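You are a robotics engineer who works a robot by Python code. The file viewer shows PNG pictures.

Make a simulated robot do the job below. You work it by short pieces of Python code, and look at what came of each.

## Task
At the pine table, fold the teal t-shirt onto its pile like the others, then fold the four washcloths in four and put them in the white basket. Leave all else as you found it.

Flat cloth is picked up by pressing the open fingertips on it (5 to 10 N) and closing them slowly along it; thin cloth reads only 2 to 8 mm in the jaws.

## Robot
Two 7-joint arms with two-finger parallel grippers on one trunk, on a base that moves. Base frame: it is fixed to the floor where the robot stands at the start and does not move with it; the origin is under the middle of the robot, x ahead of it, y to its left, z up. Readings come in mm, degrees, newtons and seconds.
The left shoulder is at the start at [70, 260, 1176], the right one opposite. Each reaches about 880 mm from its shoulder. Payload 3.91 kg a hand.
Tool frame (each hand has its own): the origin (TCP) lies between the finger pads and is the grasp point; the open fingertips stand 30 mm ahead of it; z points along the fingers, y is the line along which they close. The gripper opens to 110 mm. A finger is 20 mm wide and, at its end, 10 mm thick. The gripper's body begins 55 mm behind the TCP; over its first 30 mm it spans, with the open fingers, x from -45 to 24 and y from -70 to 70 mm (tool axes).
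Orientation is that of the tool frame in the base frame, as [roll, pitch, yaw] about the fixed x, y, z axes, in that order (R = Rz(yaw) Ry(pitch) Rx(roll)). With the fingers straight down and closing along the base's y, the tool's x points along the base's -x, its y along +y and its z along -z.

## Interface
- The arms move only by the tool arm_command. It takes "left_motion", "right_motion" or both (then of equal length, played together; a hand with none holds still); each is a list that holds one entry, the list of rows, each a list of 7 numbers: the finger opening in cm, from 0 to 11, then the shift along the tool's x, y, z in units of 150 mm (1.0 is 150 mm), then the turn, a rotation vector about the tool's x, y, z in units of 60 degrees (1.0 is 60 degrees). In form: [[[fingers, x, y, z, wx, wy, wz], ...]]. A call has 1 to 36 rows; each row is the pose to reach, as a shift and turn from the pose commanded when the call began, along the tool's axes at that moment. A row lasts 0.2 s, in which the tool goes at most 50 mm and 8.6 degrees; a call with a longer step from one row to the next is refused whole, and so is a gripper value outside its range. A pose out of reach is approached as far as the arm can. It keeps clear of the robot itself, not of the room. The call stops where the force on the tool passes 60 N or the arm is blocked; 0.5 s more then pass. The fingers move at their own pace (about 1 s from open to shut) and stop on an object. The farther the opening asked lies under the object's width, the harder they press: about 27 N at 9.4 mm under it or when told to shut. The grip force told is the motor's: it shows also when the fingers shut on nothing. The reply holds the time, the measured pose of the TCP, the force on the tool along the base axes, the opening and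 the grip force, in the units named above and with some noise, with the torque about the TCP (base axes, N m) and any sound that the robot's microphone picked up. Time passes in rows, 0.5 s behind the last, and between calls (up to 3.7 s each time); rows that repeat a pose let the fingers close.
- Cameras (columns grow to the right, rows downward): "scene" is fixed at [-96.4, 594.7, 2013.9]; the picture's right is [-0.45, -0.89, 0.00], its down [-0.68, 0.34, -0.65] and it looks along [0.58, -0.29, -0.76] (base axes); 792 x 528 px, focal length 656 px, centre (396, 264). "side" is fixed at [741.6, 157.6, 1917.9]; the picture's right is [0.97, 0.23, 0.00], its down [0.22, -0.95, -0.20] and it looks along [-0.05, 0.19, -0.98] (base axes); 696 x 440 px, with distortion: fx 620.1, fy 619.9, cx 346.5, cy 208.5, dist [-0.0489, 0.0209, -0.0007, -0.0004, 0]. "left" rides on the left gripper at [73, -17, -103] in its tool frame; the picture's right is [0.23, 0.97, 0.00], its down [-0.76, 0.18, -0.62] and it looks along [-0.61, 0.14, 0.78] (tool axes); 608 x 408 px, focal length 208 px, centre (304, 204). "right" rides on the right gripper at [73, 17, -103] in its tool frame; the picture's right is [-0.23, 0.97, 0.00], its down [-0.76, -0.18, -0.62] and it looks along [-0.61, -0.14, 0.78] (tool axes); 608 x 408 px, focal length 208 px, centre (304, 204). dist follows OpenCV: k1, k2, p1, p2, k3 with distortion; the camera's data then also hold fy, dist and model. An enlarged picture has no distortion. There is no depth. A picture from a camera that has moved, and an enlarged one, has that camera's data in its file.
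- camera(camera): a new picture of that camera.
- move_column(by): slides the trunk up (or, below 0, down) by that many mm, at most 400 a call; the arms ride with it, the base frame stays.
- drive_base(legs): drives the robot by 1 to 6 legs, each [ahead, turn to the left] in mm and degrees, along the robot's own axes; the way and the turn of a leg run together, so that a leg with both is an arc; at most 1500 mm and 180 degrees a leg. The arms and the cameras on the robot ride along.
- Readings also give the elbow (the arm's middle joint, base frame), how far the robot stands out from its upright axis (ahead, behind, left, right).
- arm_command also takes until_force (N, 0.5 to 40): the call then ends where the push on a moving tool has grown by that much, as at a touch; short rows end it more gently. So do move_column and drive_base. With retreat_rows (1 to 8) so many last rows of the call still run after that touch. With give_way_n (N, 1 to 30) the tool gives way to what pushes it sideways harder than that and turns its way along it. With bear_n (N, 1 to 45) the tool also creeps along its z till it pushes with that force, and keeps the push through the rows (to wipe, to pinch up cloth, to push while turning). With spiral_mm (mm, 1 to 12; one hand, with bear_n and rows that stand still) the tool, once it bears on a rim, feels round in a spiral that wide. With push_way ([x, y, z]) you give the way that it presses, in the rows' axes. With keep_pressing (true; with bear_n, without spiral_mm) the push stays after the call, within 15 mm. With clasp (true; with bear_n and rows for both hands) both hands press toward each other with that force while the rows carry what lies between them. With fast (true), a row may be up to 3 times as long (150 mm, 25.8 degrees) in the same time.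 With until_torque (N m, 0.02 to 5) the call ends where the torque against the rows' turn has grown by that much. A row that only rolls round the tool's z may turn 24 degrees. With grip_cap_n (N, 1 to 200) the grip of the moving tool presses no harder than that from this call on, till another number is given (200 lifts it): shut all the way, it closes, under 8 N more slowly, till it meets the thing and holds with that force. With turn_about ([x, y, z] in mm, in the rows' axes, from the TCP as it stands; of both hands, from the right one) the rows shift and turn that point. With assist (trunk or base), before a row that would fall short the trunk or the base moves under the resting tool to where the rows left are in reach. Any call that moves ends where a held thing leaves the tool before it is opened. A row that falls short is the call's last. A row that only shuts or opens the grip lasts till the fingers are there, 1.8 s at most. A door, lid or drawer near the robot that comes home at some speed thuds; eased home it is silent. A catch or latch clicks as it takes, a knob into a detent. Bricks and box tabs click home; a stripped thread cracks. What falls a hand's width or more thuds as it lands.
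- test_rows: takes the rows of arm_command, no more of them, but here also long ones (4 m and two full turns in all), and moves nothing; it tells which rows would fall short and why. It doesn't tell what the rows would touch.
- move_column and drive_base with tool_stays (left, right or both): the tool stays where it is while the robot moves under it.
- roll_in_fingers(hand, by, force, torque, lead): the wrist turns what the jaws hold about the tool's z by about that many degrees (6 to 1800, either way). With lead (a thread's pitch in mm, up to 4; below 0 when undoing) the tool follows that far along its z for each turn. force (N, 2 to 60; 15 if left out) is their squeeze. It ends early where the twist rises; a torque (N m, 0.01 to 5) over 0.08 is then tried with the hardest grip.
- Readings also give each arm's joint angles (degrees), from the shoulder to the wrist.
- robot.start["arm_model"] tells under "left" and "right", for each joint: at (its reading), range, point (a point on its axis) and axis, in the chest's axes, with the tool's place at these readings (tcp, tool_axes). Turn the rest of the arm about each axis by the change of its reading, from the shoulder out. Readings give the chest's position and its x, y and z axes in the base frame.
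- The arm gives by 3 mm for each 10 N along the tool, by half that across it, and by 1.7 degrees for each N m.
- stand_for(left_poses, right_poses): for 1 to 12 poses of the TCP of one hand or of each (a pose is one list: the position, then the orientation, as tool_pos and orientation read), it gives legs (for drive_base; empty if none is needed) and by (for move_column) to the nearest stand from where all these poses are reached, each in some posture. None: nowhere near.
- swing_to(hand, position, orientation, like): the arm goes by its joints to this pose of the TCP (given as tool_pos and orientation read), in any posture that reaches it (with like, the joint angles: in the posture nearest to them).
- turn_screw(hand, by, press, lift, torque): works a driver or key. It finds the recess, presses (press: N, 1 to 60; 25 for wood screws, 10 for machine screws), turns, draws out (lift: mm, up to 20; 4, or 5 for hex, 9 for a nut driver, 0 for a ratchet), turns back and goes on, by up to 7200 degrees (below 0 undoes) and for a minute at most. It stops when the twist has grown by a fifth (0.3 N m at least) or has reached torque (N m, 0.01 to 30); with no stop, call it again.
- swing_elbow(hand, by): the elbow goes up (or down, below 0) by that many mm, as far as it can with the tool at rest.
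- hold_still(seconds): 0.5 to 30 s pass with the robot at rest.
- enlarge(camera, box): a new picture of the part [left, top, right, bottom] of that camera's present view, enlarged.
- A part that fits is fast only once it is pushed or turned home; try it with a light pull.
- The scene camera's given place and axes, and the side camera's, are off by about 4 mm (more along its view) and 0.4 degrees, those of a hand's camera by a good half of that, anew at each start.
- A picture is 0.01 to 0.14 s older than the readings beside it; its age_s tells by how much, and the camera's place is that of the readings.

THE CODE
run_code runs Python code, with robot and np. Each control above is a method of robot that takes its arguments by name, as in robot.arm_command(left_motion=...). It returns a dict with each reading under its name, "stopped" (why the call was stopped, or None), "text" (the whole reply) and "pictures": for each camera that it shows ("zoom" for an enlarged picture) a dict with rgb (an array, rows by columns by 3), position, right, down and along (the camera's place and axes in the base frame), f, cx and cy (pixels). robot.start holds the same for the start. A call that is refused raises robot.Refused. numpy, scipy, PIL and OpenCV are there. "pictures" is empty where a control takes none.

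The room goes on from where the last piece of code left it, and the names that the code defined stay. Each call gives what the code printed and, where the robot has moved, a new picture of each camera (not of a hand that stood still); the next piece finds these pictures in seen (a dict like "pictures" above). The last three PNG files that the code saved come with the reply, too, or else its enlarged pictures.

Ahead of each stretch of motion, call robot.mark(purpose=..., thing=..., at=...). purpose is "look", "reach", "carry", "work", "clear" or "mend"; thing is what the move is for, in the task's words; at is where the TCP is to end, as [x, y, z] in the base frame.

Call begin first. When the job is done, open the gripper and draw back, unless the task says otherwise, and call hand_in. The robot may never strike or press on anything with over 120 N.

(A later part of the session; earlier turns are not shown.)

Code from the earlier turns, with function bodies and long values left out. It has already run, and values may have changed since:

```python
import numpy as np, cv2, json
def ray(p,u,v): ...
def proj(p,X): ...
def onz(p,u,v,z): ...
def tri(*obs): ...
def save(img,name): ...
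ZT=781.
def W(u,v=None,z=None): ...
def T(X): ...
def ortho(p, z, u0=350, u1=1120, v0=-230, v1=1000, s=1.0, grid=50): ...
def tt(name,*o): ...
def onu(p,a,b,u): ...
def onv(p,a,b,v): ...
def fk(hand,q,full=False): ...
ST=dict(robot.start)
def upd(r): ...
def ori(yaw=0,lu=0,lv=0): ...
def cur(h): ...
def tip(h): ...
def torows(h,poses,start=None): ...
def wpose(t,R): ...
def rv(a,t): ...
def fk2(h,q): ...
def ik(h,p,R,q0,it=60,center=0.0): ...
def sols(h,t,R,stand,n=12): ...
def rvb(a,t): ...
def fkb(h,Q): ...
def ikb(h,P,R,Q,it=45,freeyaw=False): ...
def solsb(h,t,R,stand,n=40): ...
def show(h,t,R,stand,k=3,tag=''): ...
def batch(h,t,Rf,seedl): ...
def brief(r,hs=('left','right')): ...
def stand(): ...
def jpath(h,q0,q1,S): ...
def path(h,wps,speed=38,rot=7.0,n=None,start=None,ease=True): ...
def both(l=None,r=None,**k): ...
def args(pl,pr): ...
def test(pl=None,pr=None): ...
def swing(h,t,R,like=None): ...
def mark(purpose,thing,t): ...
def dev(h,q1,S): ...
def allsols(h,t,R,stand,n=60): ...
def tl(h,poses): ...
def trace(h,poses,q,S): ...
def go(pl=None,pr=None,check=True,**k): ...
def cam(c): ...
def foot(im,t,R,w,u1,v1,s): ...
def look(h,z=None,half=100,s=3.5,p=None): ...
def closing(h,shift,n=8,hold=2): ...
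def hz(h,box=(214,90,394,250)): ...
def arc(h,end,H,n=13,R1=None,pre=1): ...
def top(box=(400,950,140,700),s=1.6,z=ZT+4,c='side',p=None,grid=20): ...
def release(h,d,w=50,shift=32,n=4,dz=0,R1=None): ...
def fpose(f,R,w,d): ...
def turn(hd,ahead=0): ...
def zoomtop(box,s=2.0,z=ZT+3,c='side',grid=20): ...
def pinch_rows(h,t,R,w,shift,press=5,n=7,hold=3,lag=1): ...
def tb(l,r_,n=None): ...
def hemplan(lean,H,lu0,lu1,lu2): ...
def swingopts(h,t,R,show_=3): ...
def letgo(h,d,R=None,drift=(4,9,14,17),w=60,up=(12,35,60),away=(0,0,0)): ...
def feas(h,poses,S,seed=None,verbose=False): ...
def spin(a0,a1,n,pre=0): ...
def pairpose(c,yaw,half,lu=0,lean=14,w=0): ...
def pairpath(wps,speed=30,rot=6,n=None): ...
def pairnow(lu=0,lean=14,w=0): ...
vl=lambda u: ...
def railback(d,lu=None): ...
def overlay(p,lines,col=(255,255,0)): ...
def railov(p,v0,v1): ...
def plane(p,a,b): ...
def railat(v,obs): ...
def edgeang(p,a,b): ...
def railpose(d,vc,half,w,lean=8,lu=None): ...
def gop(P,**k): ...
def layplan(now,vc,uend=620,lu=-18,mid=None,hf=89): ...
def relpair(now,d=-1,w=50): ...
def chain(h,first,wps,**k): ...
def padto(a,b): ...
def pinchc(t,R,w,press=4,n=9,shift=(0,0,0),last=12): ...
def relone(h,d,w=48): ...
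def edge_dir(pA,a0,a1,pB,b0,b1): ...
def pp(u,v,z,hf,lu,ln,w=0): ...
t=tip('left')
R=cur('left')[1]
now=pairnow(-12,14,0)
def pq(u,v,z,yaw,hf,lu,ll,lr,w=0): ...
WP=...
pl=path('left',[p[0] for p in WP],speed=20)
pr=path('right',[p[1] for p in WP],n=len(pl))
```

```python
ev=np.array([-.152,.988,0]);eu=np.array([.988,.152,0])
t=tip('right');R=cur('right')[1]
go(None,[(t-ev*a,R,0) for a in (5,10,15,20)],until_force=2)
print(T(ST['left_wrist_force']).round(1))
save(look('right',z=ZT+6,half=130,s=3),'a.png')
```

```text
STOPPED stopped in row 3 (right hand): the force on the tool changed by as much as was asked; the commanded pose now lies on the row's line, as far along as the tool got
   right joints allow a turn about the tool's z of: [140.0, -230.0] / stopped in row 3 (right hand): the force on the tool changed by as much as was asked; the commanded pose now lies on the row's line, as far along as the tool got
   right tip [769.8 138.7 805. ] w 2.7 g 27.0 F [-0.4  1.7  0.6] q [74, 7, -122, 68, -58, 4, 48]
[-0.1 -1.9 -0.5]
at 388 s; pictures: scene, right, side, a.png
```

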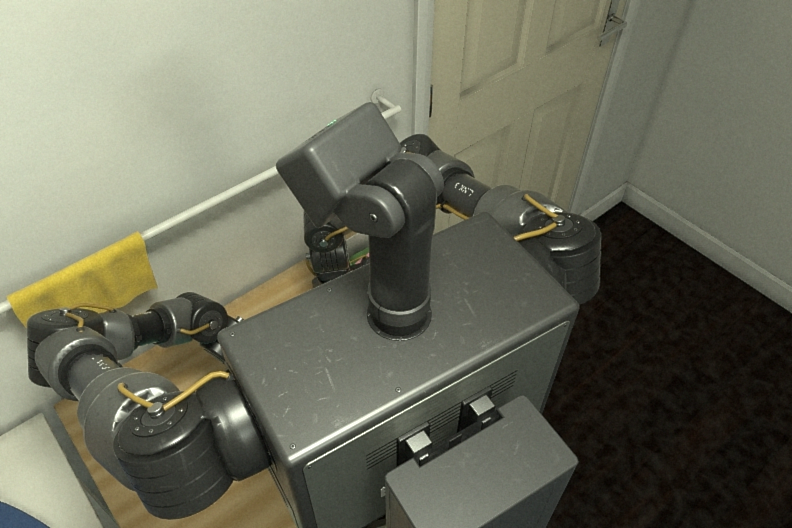

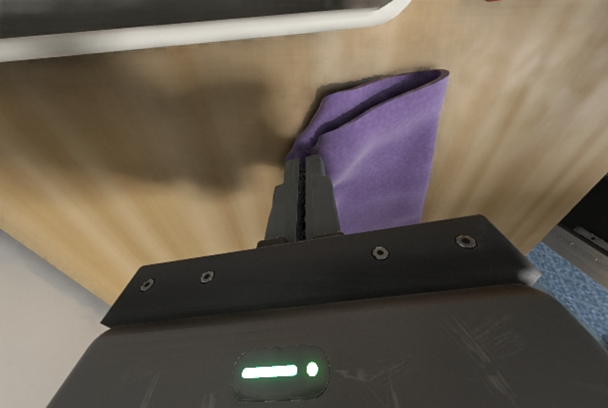

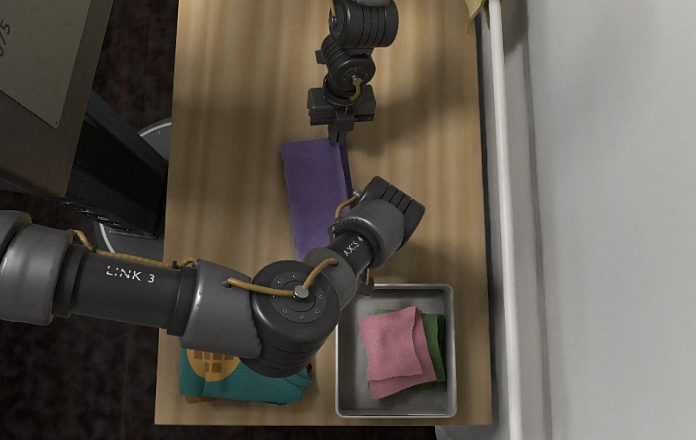

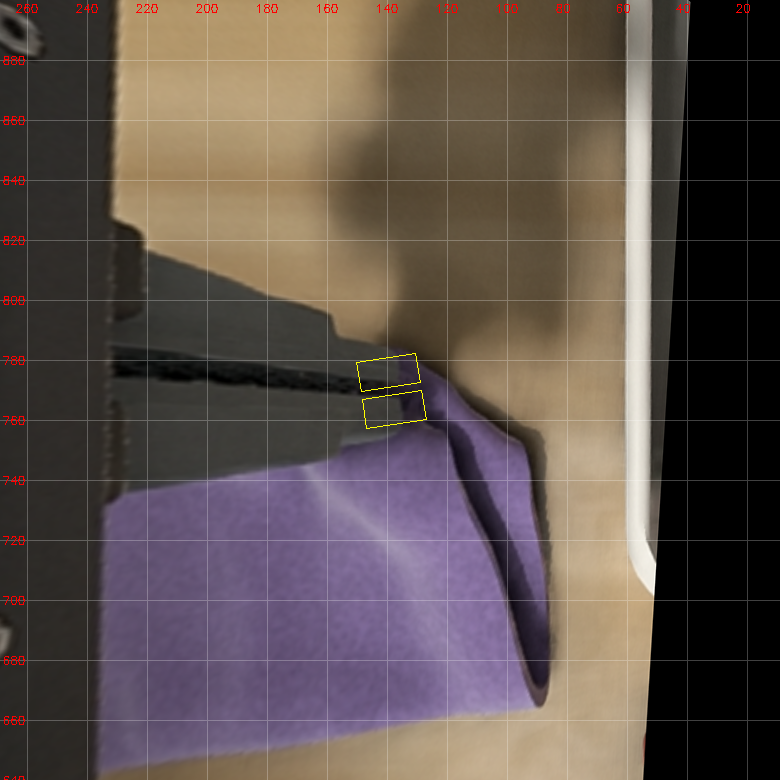

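```python
def rel(h,d,w=48):
    t=tip(h);R=cur(h)[1]
    return [(t+d*a+[0,0,b],R,w*c) for a,b,c in [(3,1,.3),(8,2,.6),(13,3,.9),(16,7,1),(17,22,1),(14,46,1)]]
pl=rel('left',eu);pr=rel('right',eu)
wl=[([755,420,895],ori(280,4,10),50),([735,520,925],ori(280,-4,6),50)]
wr=[([760,138,880],ori(140,0,0),46),([722,128,868],ori(189,-8,0),46)]
a=chain('left',pl,wl);b=chain('right',pr,wr);n=max(len(a),len(b))-len(pl)
a=chain('left',pl,wl,n=n);b=chain('right',pr,wr,n=n)
mark('clear','purple washcloth',[722,128,868])
go(a,b)
save(top(box=(560,860,60,420),s=2.4),'a.png')
save(look('right',z=ZT+6,half=130,s=3),'b.png')
save(hz('right',(154,20,404,230)),'c.png')
```

```text
left joints allow a turn about the tool's z of: [270.0, -70.0] / right joints allow a turn about the tool's z of: [200.0, -160.0]
   left tip [734.5 520.2 924.7] w 50.7 g 0.1 F [ 0.1 -0.8 -0.1] q [84, 41, -118, 125, -59, -25, 96]
   right tip [721.9 126.6 868.2] w 45.3 g 0.1 F [ 0.3  0.2 -0.1] q [82, 17, -124, 107, -54, -26, -22]
at 393 s; pictures: scene, right, left, side, a.png, b.png, c.png
```

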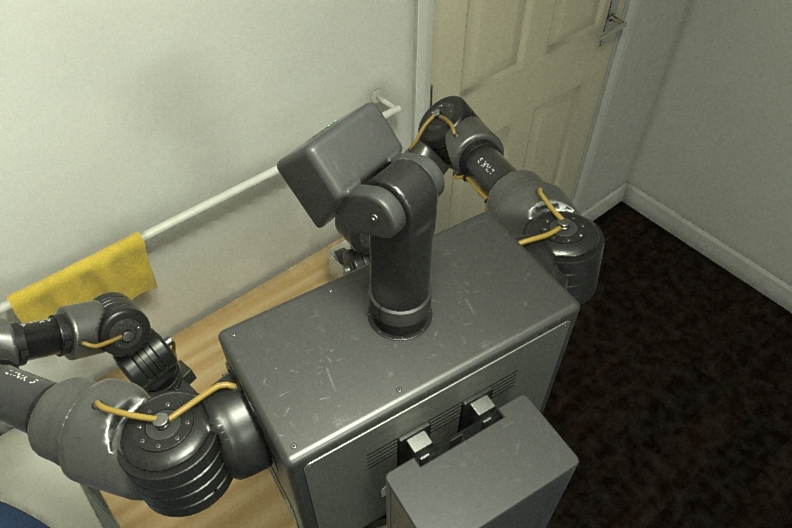

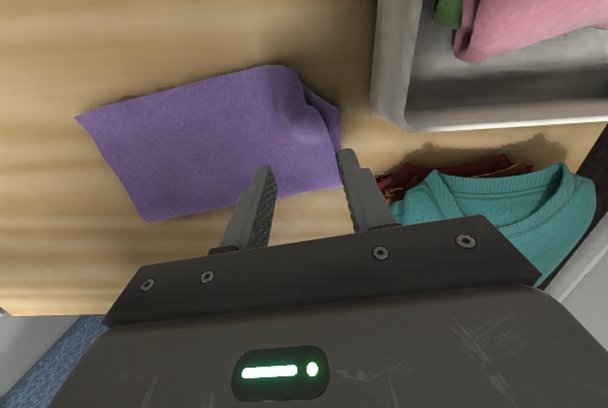

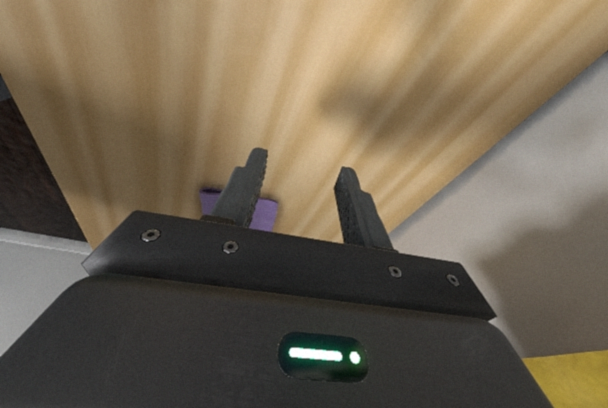

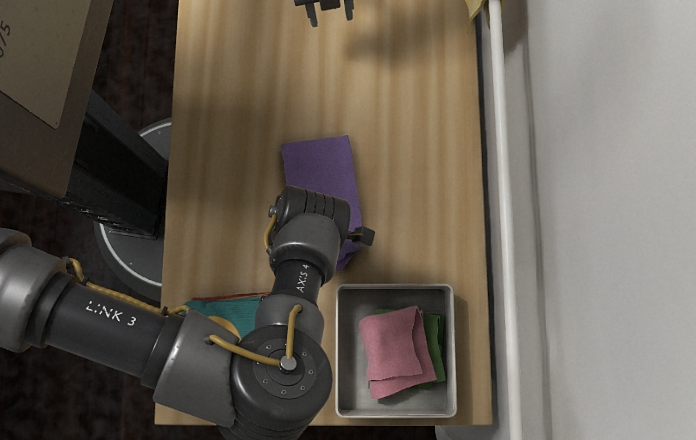

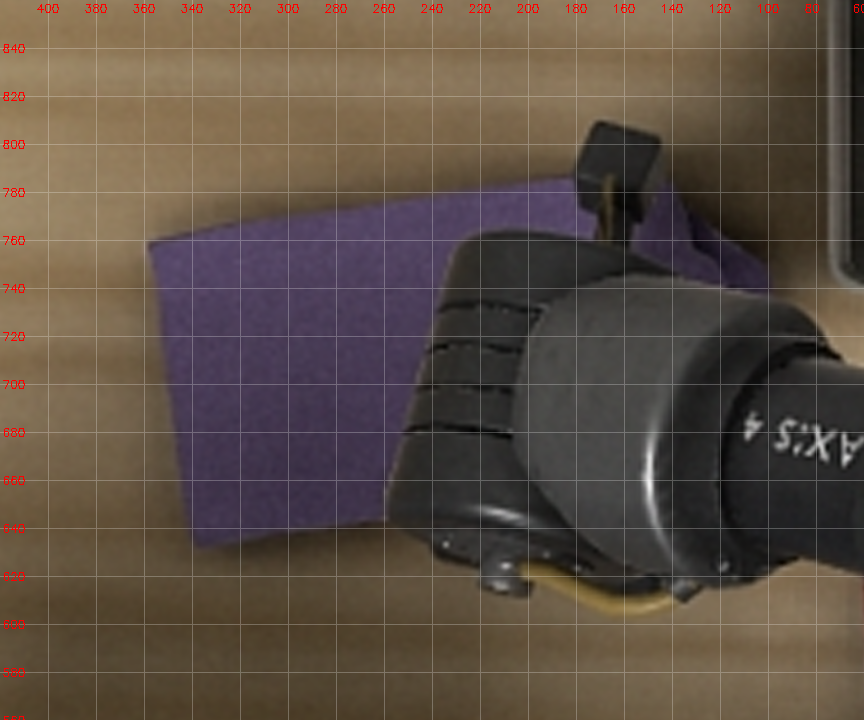

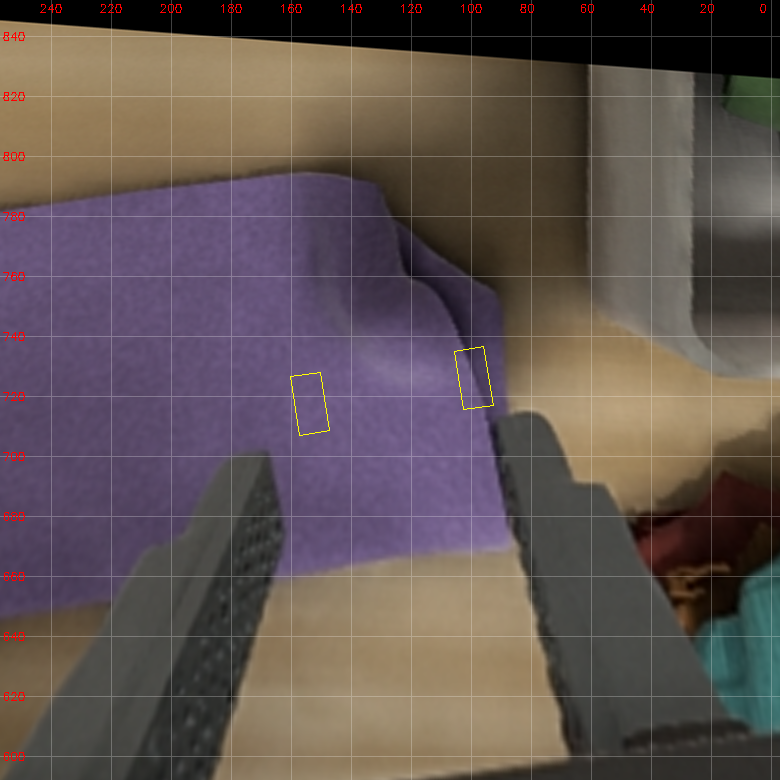

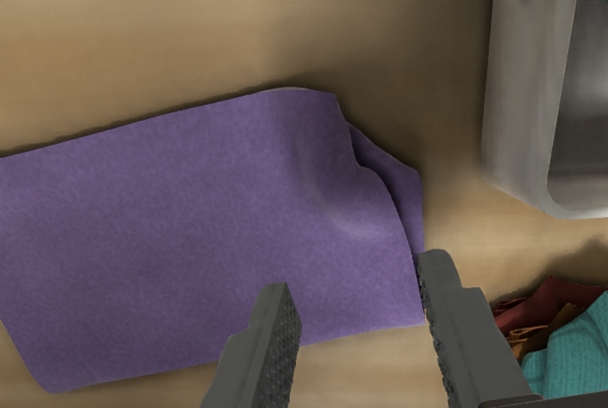

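```python
R=ori(181,-10,-5);t=np.array([718,110,791.])
mark('reach','purple washcloth',t)
go(None,path('right',[([718,112,830],R,46),(t,R,46)],speed=22,start=(*cur('right'),46)),until_force=None) if False else go(None,path('right',[([718,112,830],R,46),(t,R,46)],speed=22,start=(*cur('right'),46)))
go(None,pinchc(t,R,46,press=3,n=6,shift=(-2,19,1),last=12),bear_n=8)
save(hz('right',(194,40,414,230)),'a.png')
```

```text
right joints allow a turn about the tool's z of: [230.0, -150.0]
   right tip [717.4 110.1 790.9] w 45.3 g 0.0 F [0.3 0.4 0.3] q [71, 23, -125, 98, -40, -29, -32]
   right joints allow a turn about the tool's z of: [360.0, -150.0]
   right tip [719.3 130.2 786.5] w 6.6 g 22.9 F [ 1.6 -1.6  9.5] q [70, 21, -124, 97, -40, -30, -31]
at 397 s; pictures: scene, right, side, a.png
```

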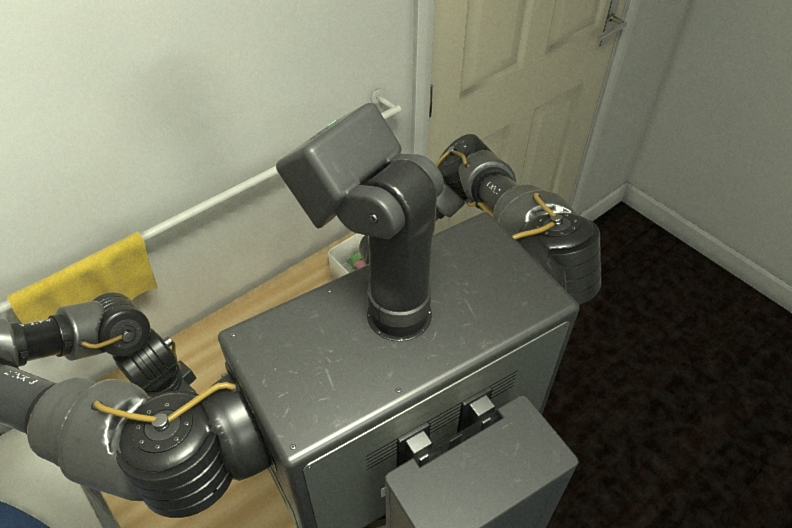

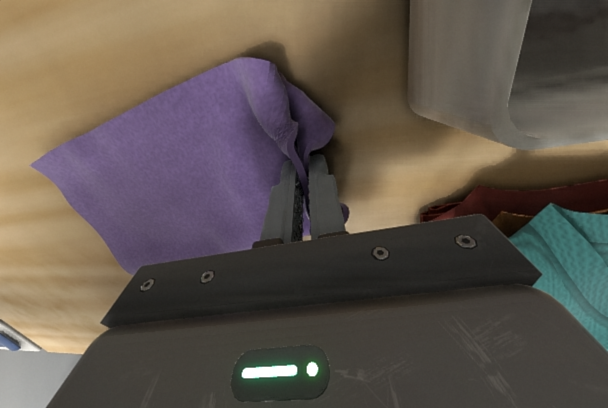

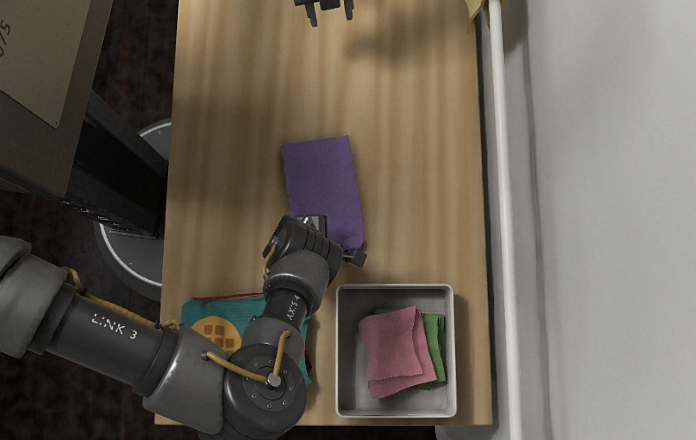

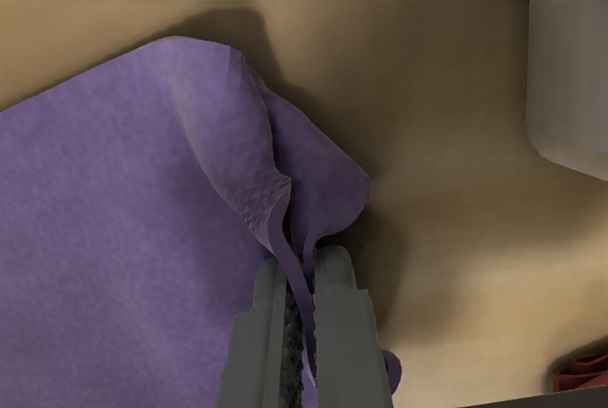

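```python
for lv in (14,10,6,2,-2):
    A=arc('right',[696,294,808],76,n=14,R1=ori(189,-2,lv),pre=0)
    r=robot.test_rows(**args(None,A))
    if 'every row is in reach' in r['text']: break
print(lv,r['text'][:80])
mark('work','purple washcloth',A[-1][0])
go(None,A[:6])
save(hz('right',(154,10,434,230)),'a.png')
save(zoomtop((620,860,60,380),s=2.6),'b.png')
```

```text
14 every row is in reach
   right joints allow a turn about the tool's z of: [180.0, -170.0]
   right tip [709.8 192.6 865.2] w 6.3 g 22.5 F [0.  0.2 0. ] q [78, 6, -119, 103, -66, -25, -7]
at 399 s; pictures: scene, right, side, a.png, b.png
```

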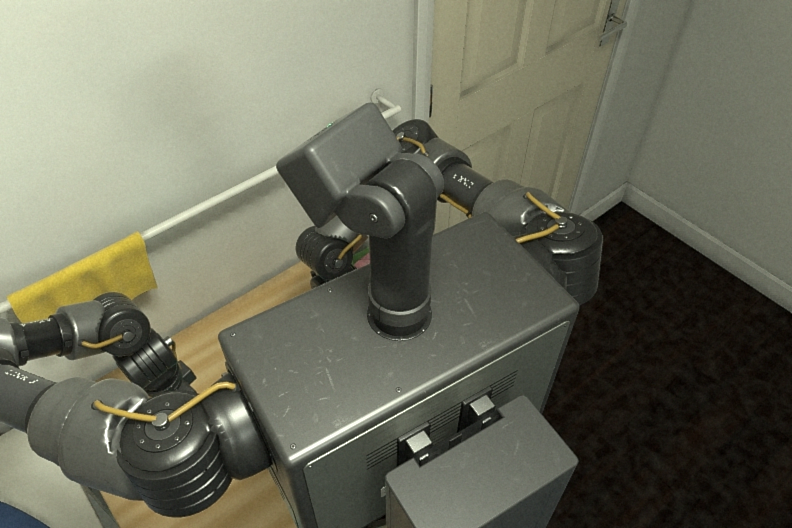

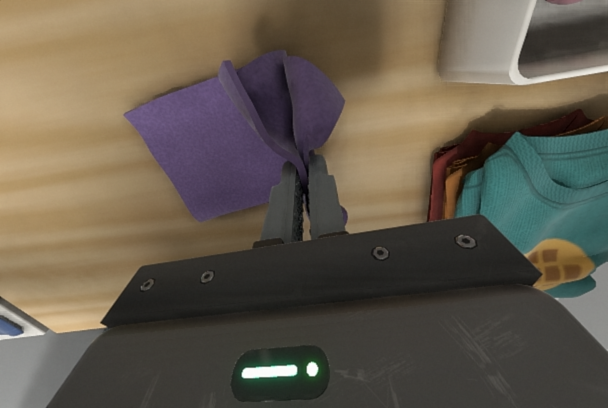

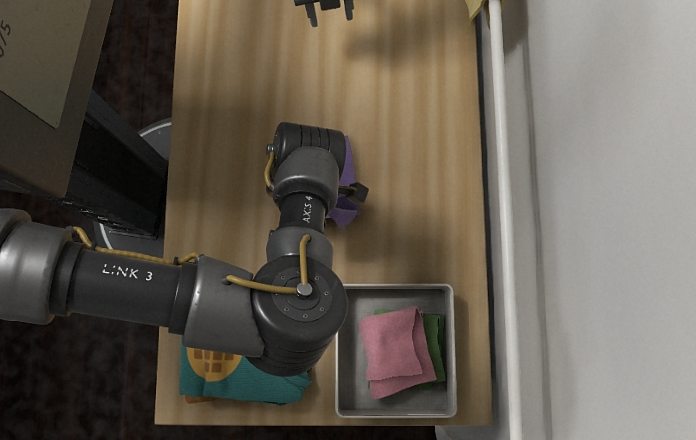

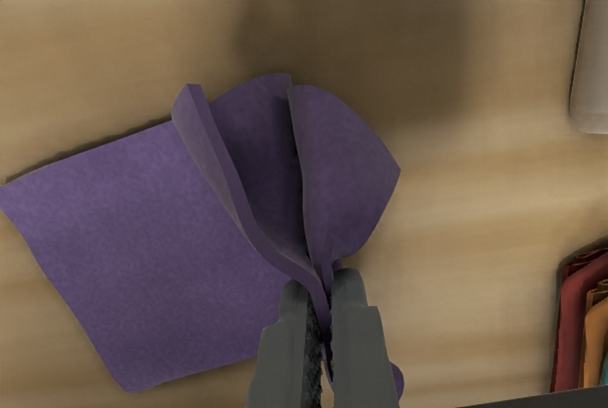

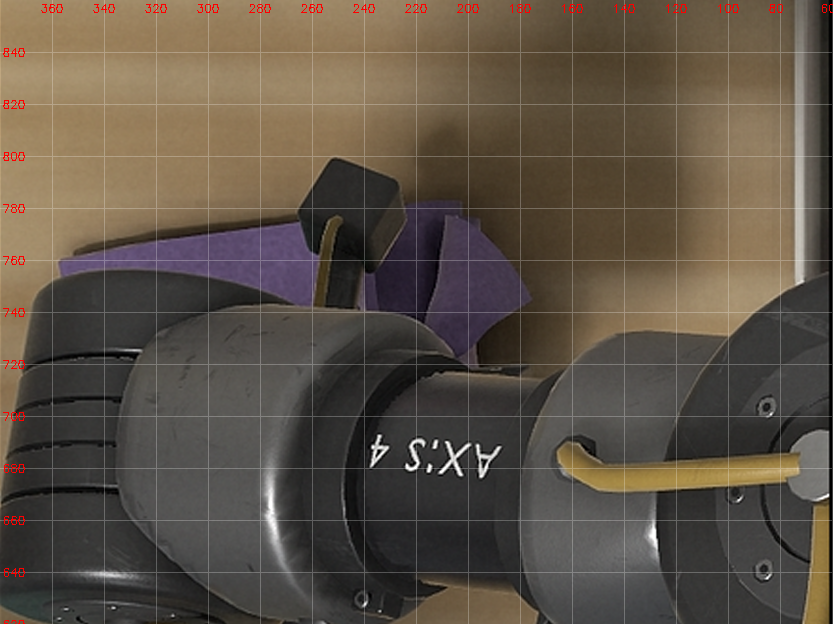

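```python
go(None,A[6:])
save(hz('right',(184,10,464,260)),'a.png')
save(look('right',z=ZT+10,half=130,s=3),'b.png')
```

```text
right joints allow a turn about the tool's z of: [190.0, -160.0]
   right tip [694.8 293.9 807.7] w 6.3 g 22.0 F [-0.1  0.2  0. ] q [69, -19, -125, 71, -72, -13, -11]
at 401 s; pictures: scene, right, side, a.png, b.png
```

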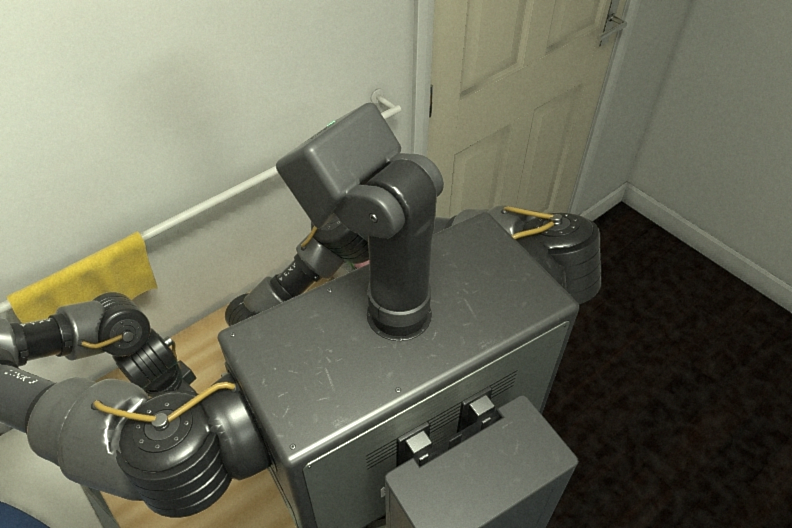

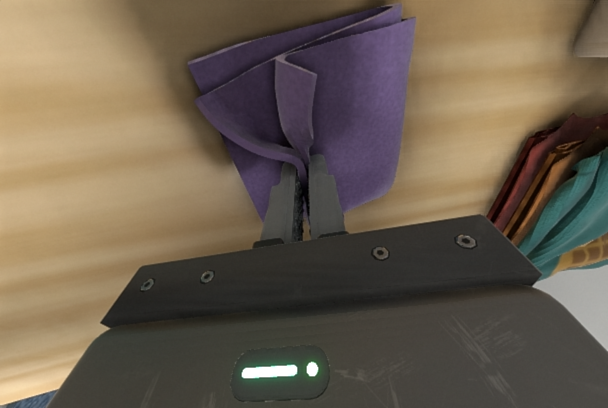

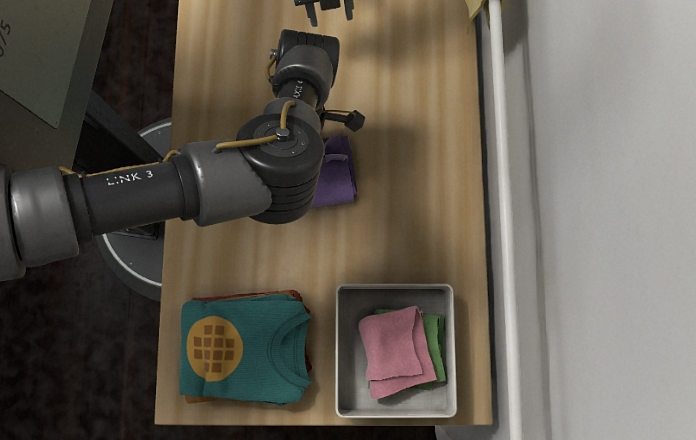

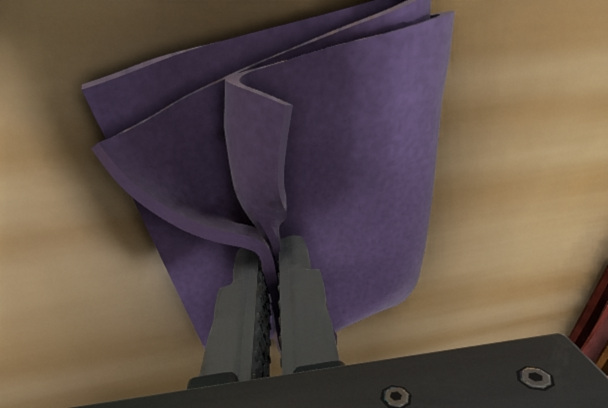

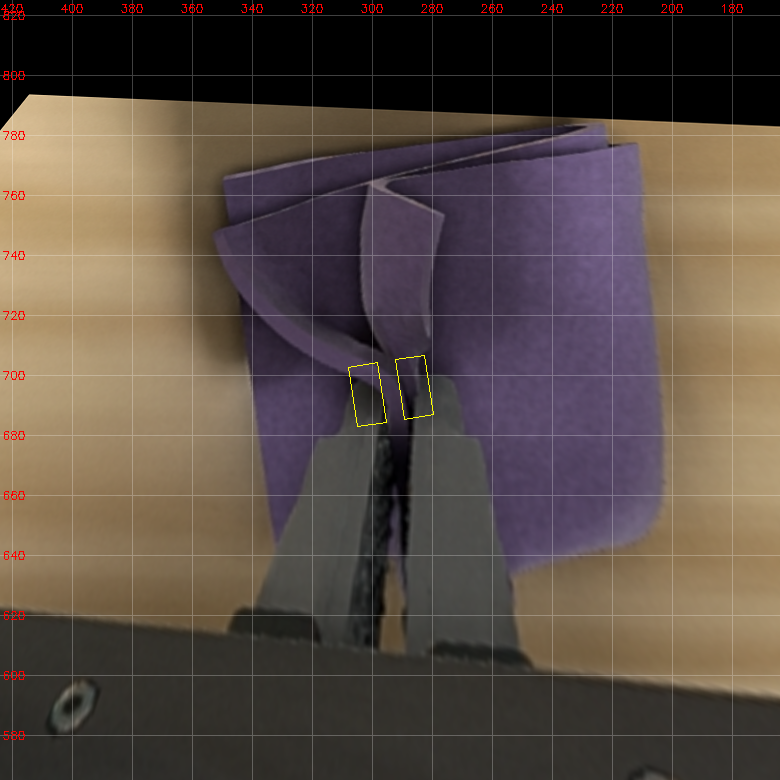

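```python
t=tip('right');d=ev
P=[(t+d*a+[0,0,b],ori(189,-2,lv),w) for a,b,w,lv in [(5,2,0,13),(9,3,16,11),(15,3,28,9),(21,3,40,7),(26,4,50,5),(29,9,56,4),(27,26,62,3),(14,46,70,2),(-6,54,76,0),(-16,52,80,0)]]
mark('clear','purple washcloth',P[-1][0])
go(None,P)
save(hz('right',(184,0,464,250)),'a.png')
save(look('right',z=ZT+12,half=130,s=3),'b.png')
save(zoomtop((740,950,-160,70),s=3.2,z=815),'c.png')
```

```text
right joints allow a turn about the tool's z of: [190.0, -170.0]
   right tip [697.8 277.3 859.3] w 80.1 g 0.1 F [-0.3  0.3  0.3] q [76, -4, -117, 94, -65, -18, -10]
at 404 s; pictures: scene, right, side, a.png, b.png, c.png
```

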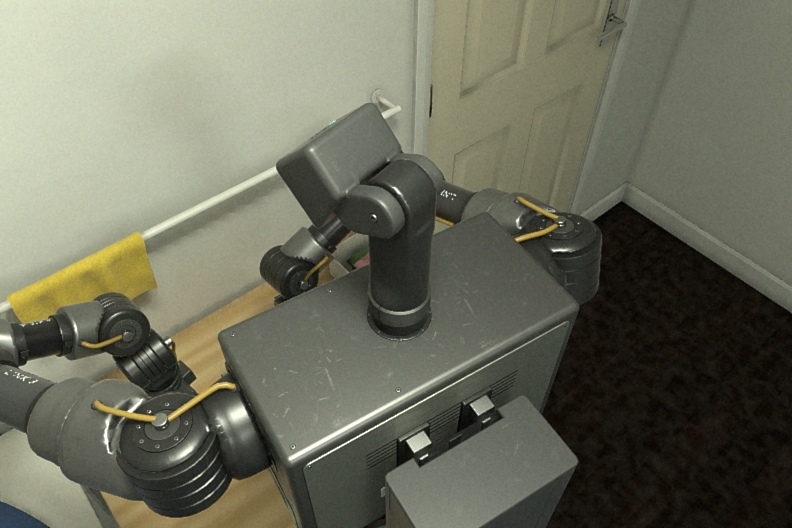

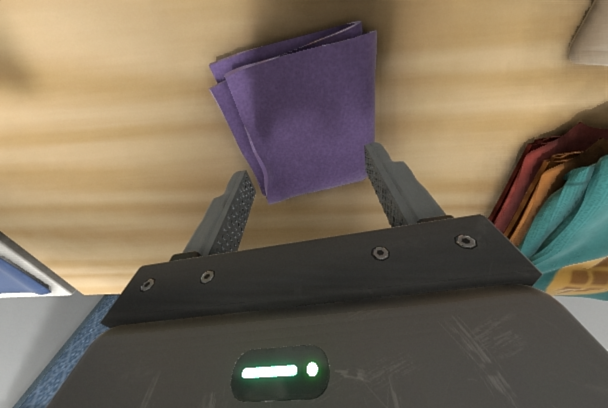

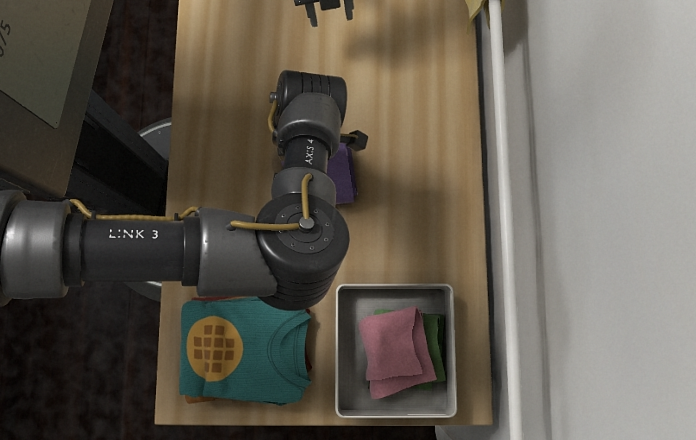

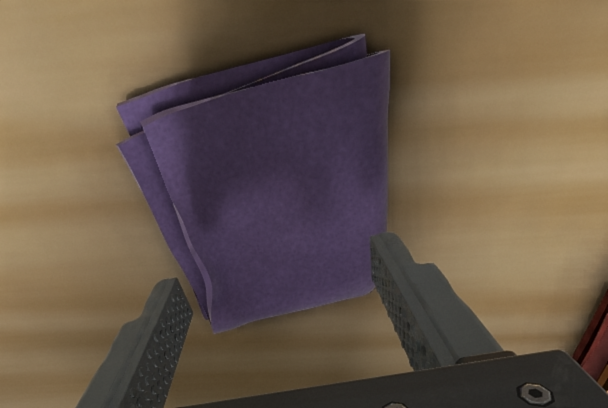

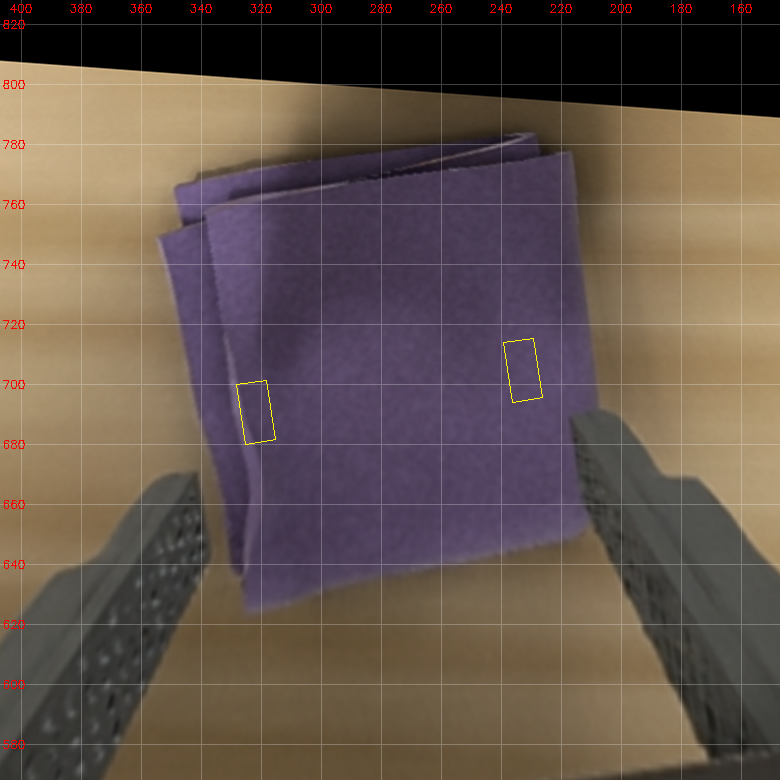

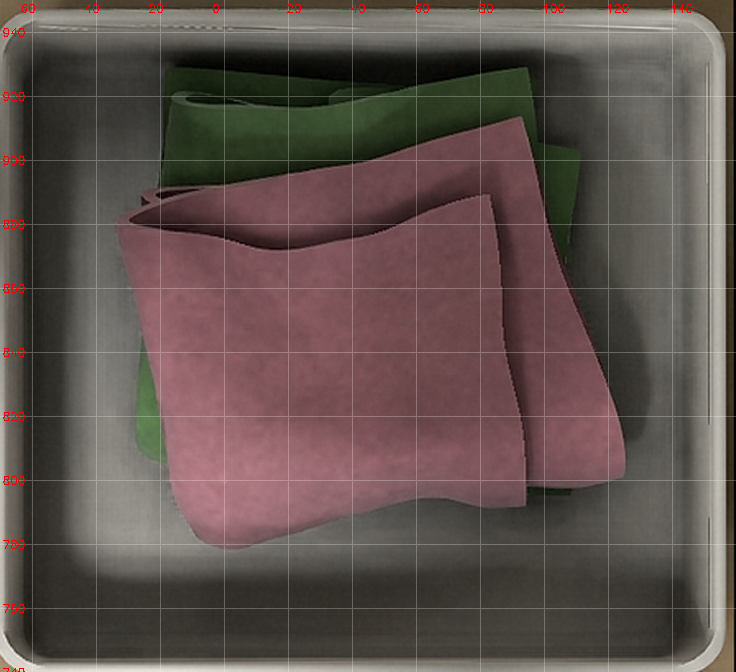

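```python
R=ori(189,0,0);t=np.array([707,256,802.])
mark('reach','purple washcloth',t)
go(None,path('right',[([706,258,825],R,66),(t,R,66)],speed=24,start=(*cur('right'),80)))
go(None,pinchc(t,R,66,press=3,n=8,last=20),bear_n=8)
save(hz('right',(204,20,424,220)),'a.png')
if ST['right_width']>16:
    R2=ori(268,0,0)
    mark('carry','purple washcloth',[866,-45,850])
    go(None,path('right',[([709,252,872],R,0),([755,140,948],ori(222,0,0),0),([808,-12,950],ori(262,0,0),0),([812,-45,905],R2,0)],speed=30))
    save(hz('right',(184,20,424,240)),'b.png')
    save(robot.enlarge(camera='scene',box=[310,215,400,290])['pictures']['zoom']['rgb'],'c.png')
```

```text
right joints allow a turn about the tool's z of: [210.0, -160.0]
   right tip [707.6 256.  801.7] w 66.0 g 0.1 F [-0.5  0.2  0.2] q [70, -2, -120, 84, -59, -16, -21]
   right joints allow a turn about the tool's z of: [210.0, -160.0]
   right tip [706.4 257.  792.9] w 17.7 g 27.2 F [-0.5  1.4  8.5] q [69, -2, -120, 82, -57, -17, -23]
   right joints allow a turn about the tool's z of: [320.0, -50.0]
   right tip [810.7 -45.4 904.2] w 16.2 g 23.8 F [-0.2  0.4 -0.2] q [88, 30, -125, 83, -54, 2, -132]
at 415 s; pictures: scene, right, side, a.png, b.png, c.png
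```

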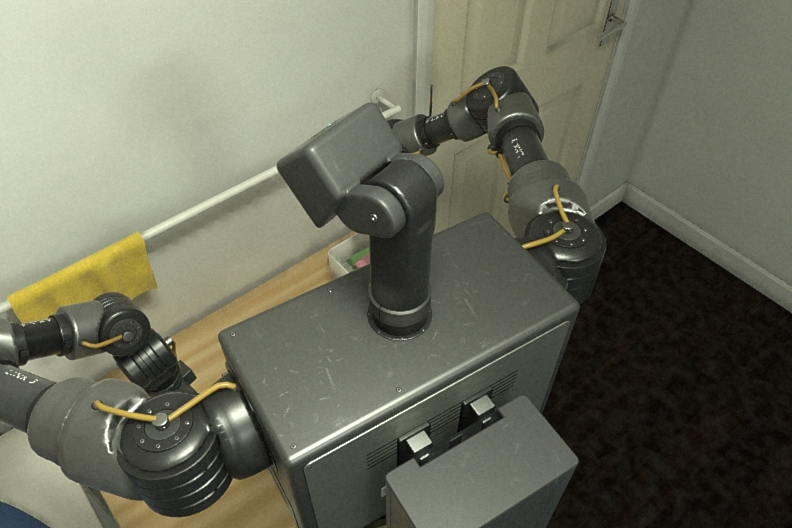

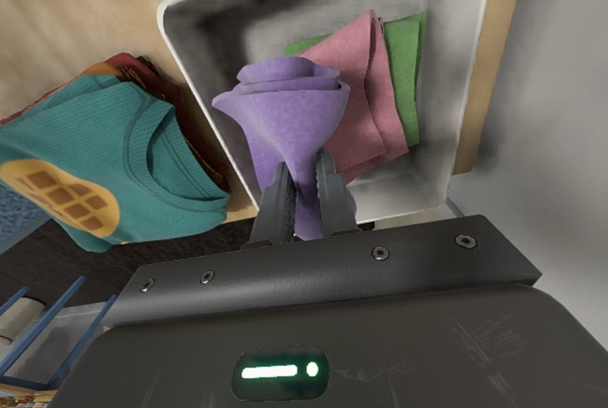

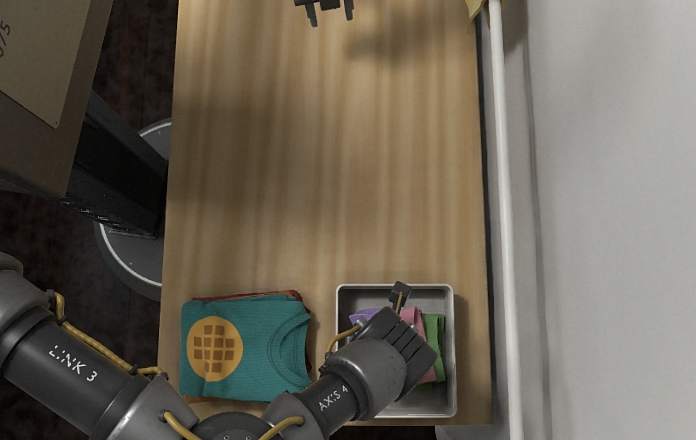

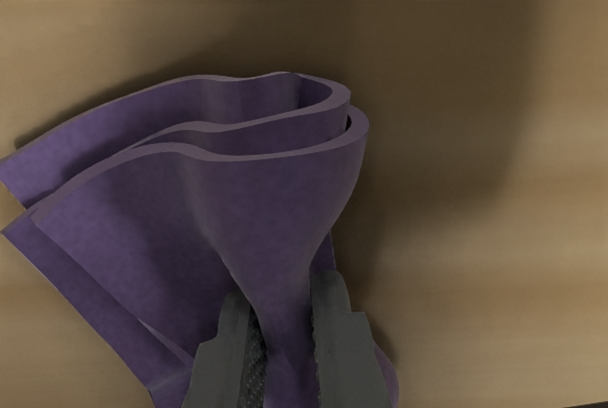

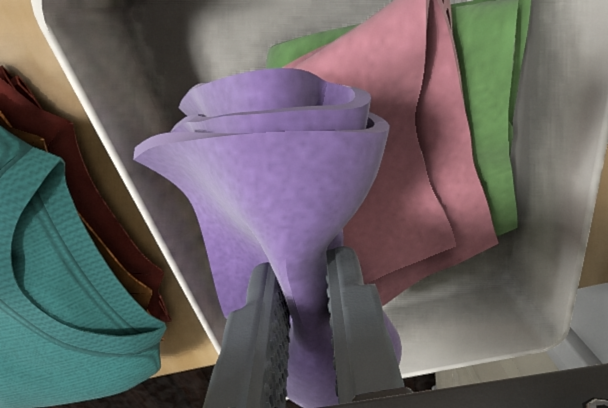

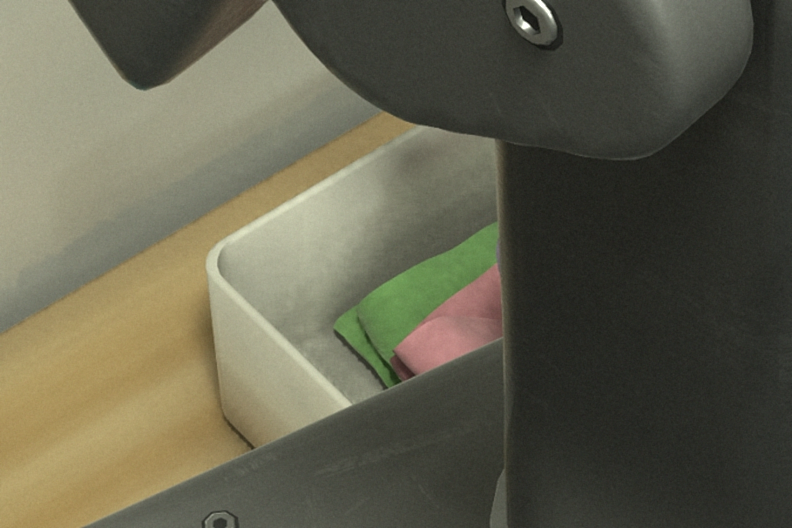

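```python
go(None,path('right',[([806,-45,882],R2,0),([830,-45,863],R2,0),([860,-45,850],R2,0)],speed=13))
save(hz('right',(184,20,424,240)),'a.png')
save(look('right',z=830,half=120,s=3.2),'b.png')
```

```text
right joints allow a turn about the tool's z of: [360.0, -40.0]
   right tip [860.1 -44.5 850.1] w 16.2 g 23.1 F [-0.8  0.4  0.5] q [81, 21, -127, 60, -50, 11, -140]
at 421 s; pictures: scene, right, side, a.png, b.png
```

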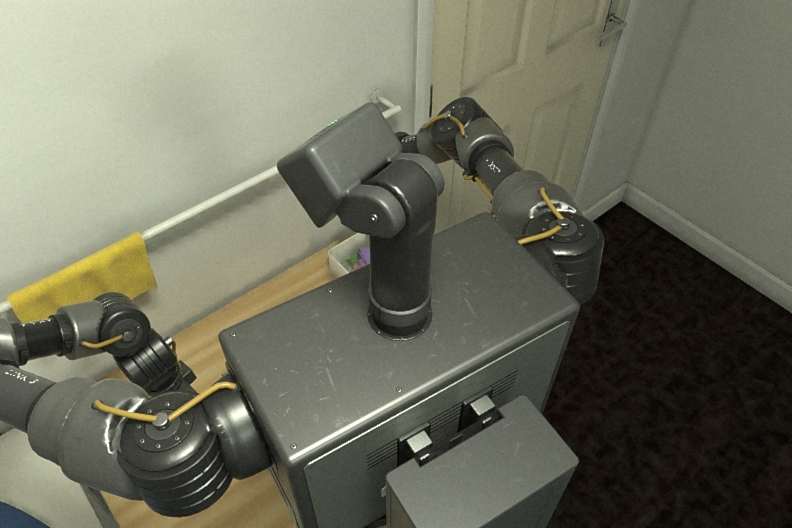

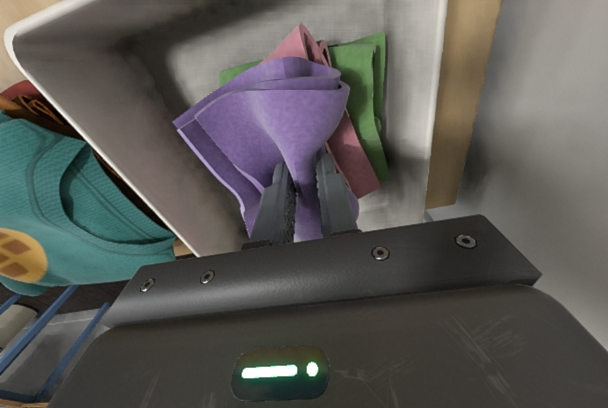

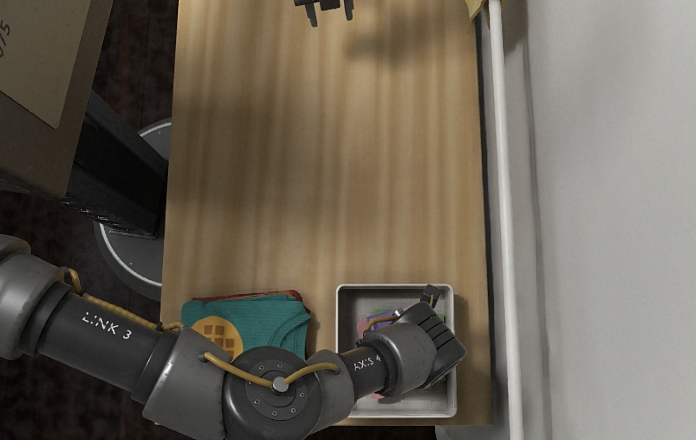

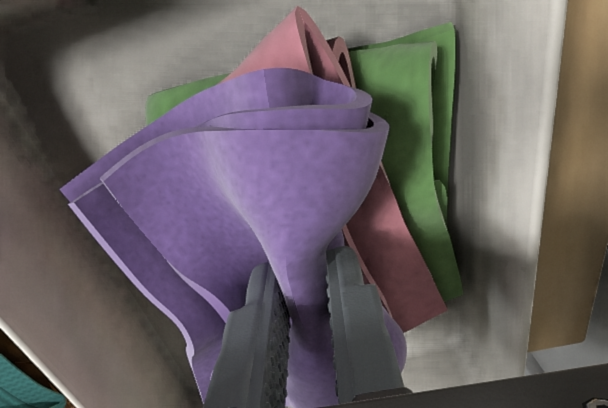

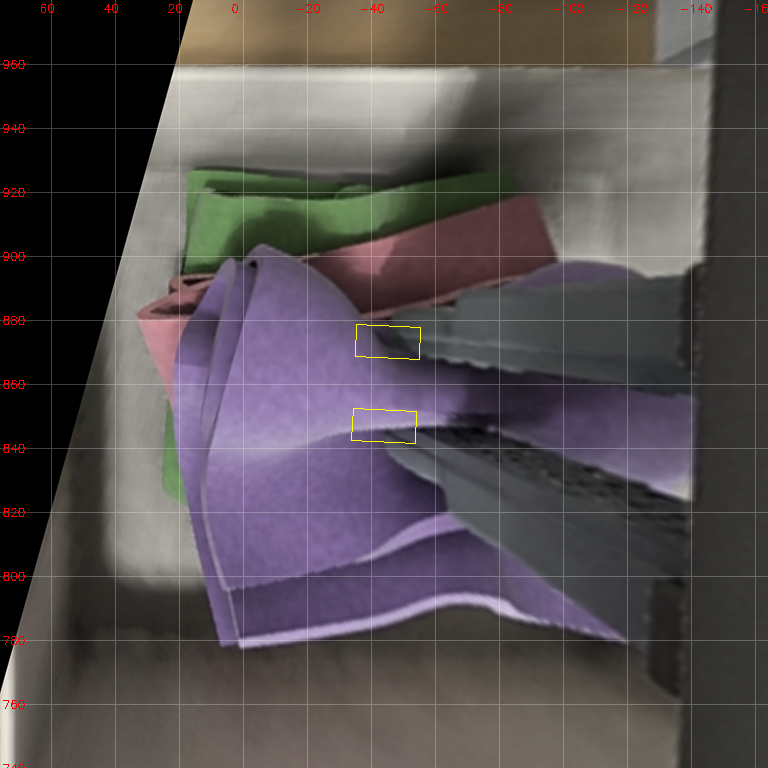

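```python
P=[([863,-45,851],R2,0),([866,-45,852],R2,32),([869,-45,852],R2,56),([871,-45,854],R2,78),([871,-45,864],R2,82),([866,-44,886],R2,80),([850,-34,915],ori(262,0,0),70)]
mark('clear','purple washcloth',P[-1][0])
go(None,P)
save(look('right',z=835,half=120,s=3.2),'a.png')
save(hz('right',(174,20,434,230)),'b.png')
save(robot.enlarge(camera='scene',box=[320,225,390,290])['pictures']['zoom']['rgb'],'c.png')
```

```text
right joints allow a turn about the tool's z of: [320.0, -50.0]
   right tip [849.7 -34.4 915.4] w 69.9 g 0.0 F [-0.1  0.5  0.3] q [88, 25, -123, 73, -57, 8, -131]
at 423 s; pictures: scene, right, side, a.png, b.png, c.png
```

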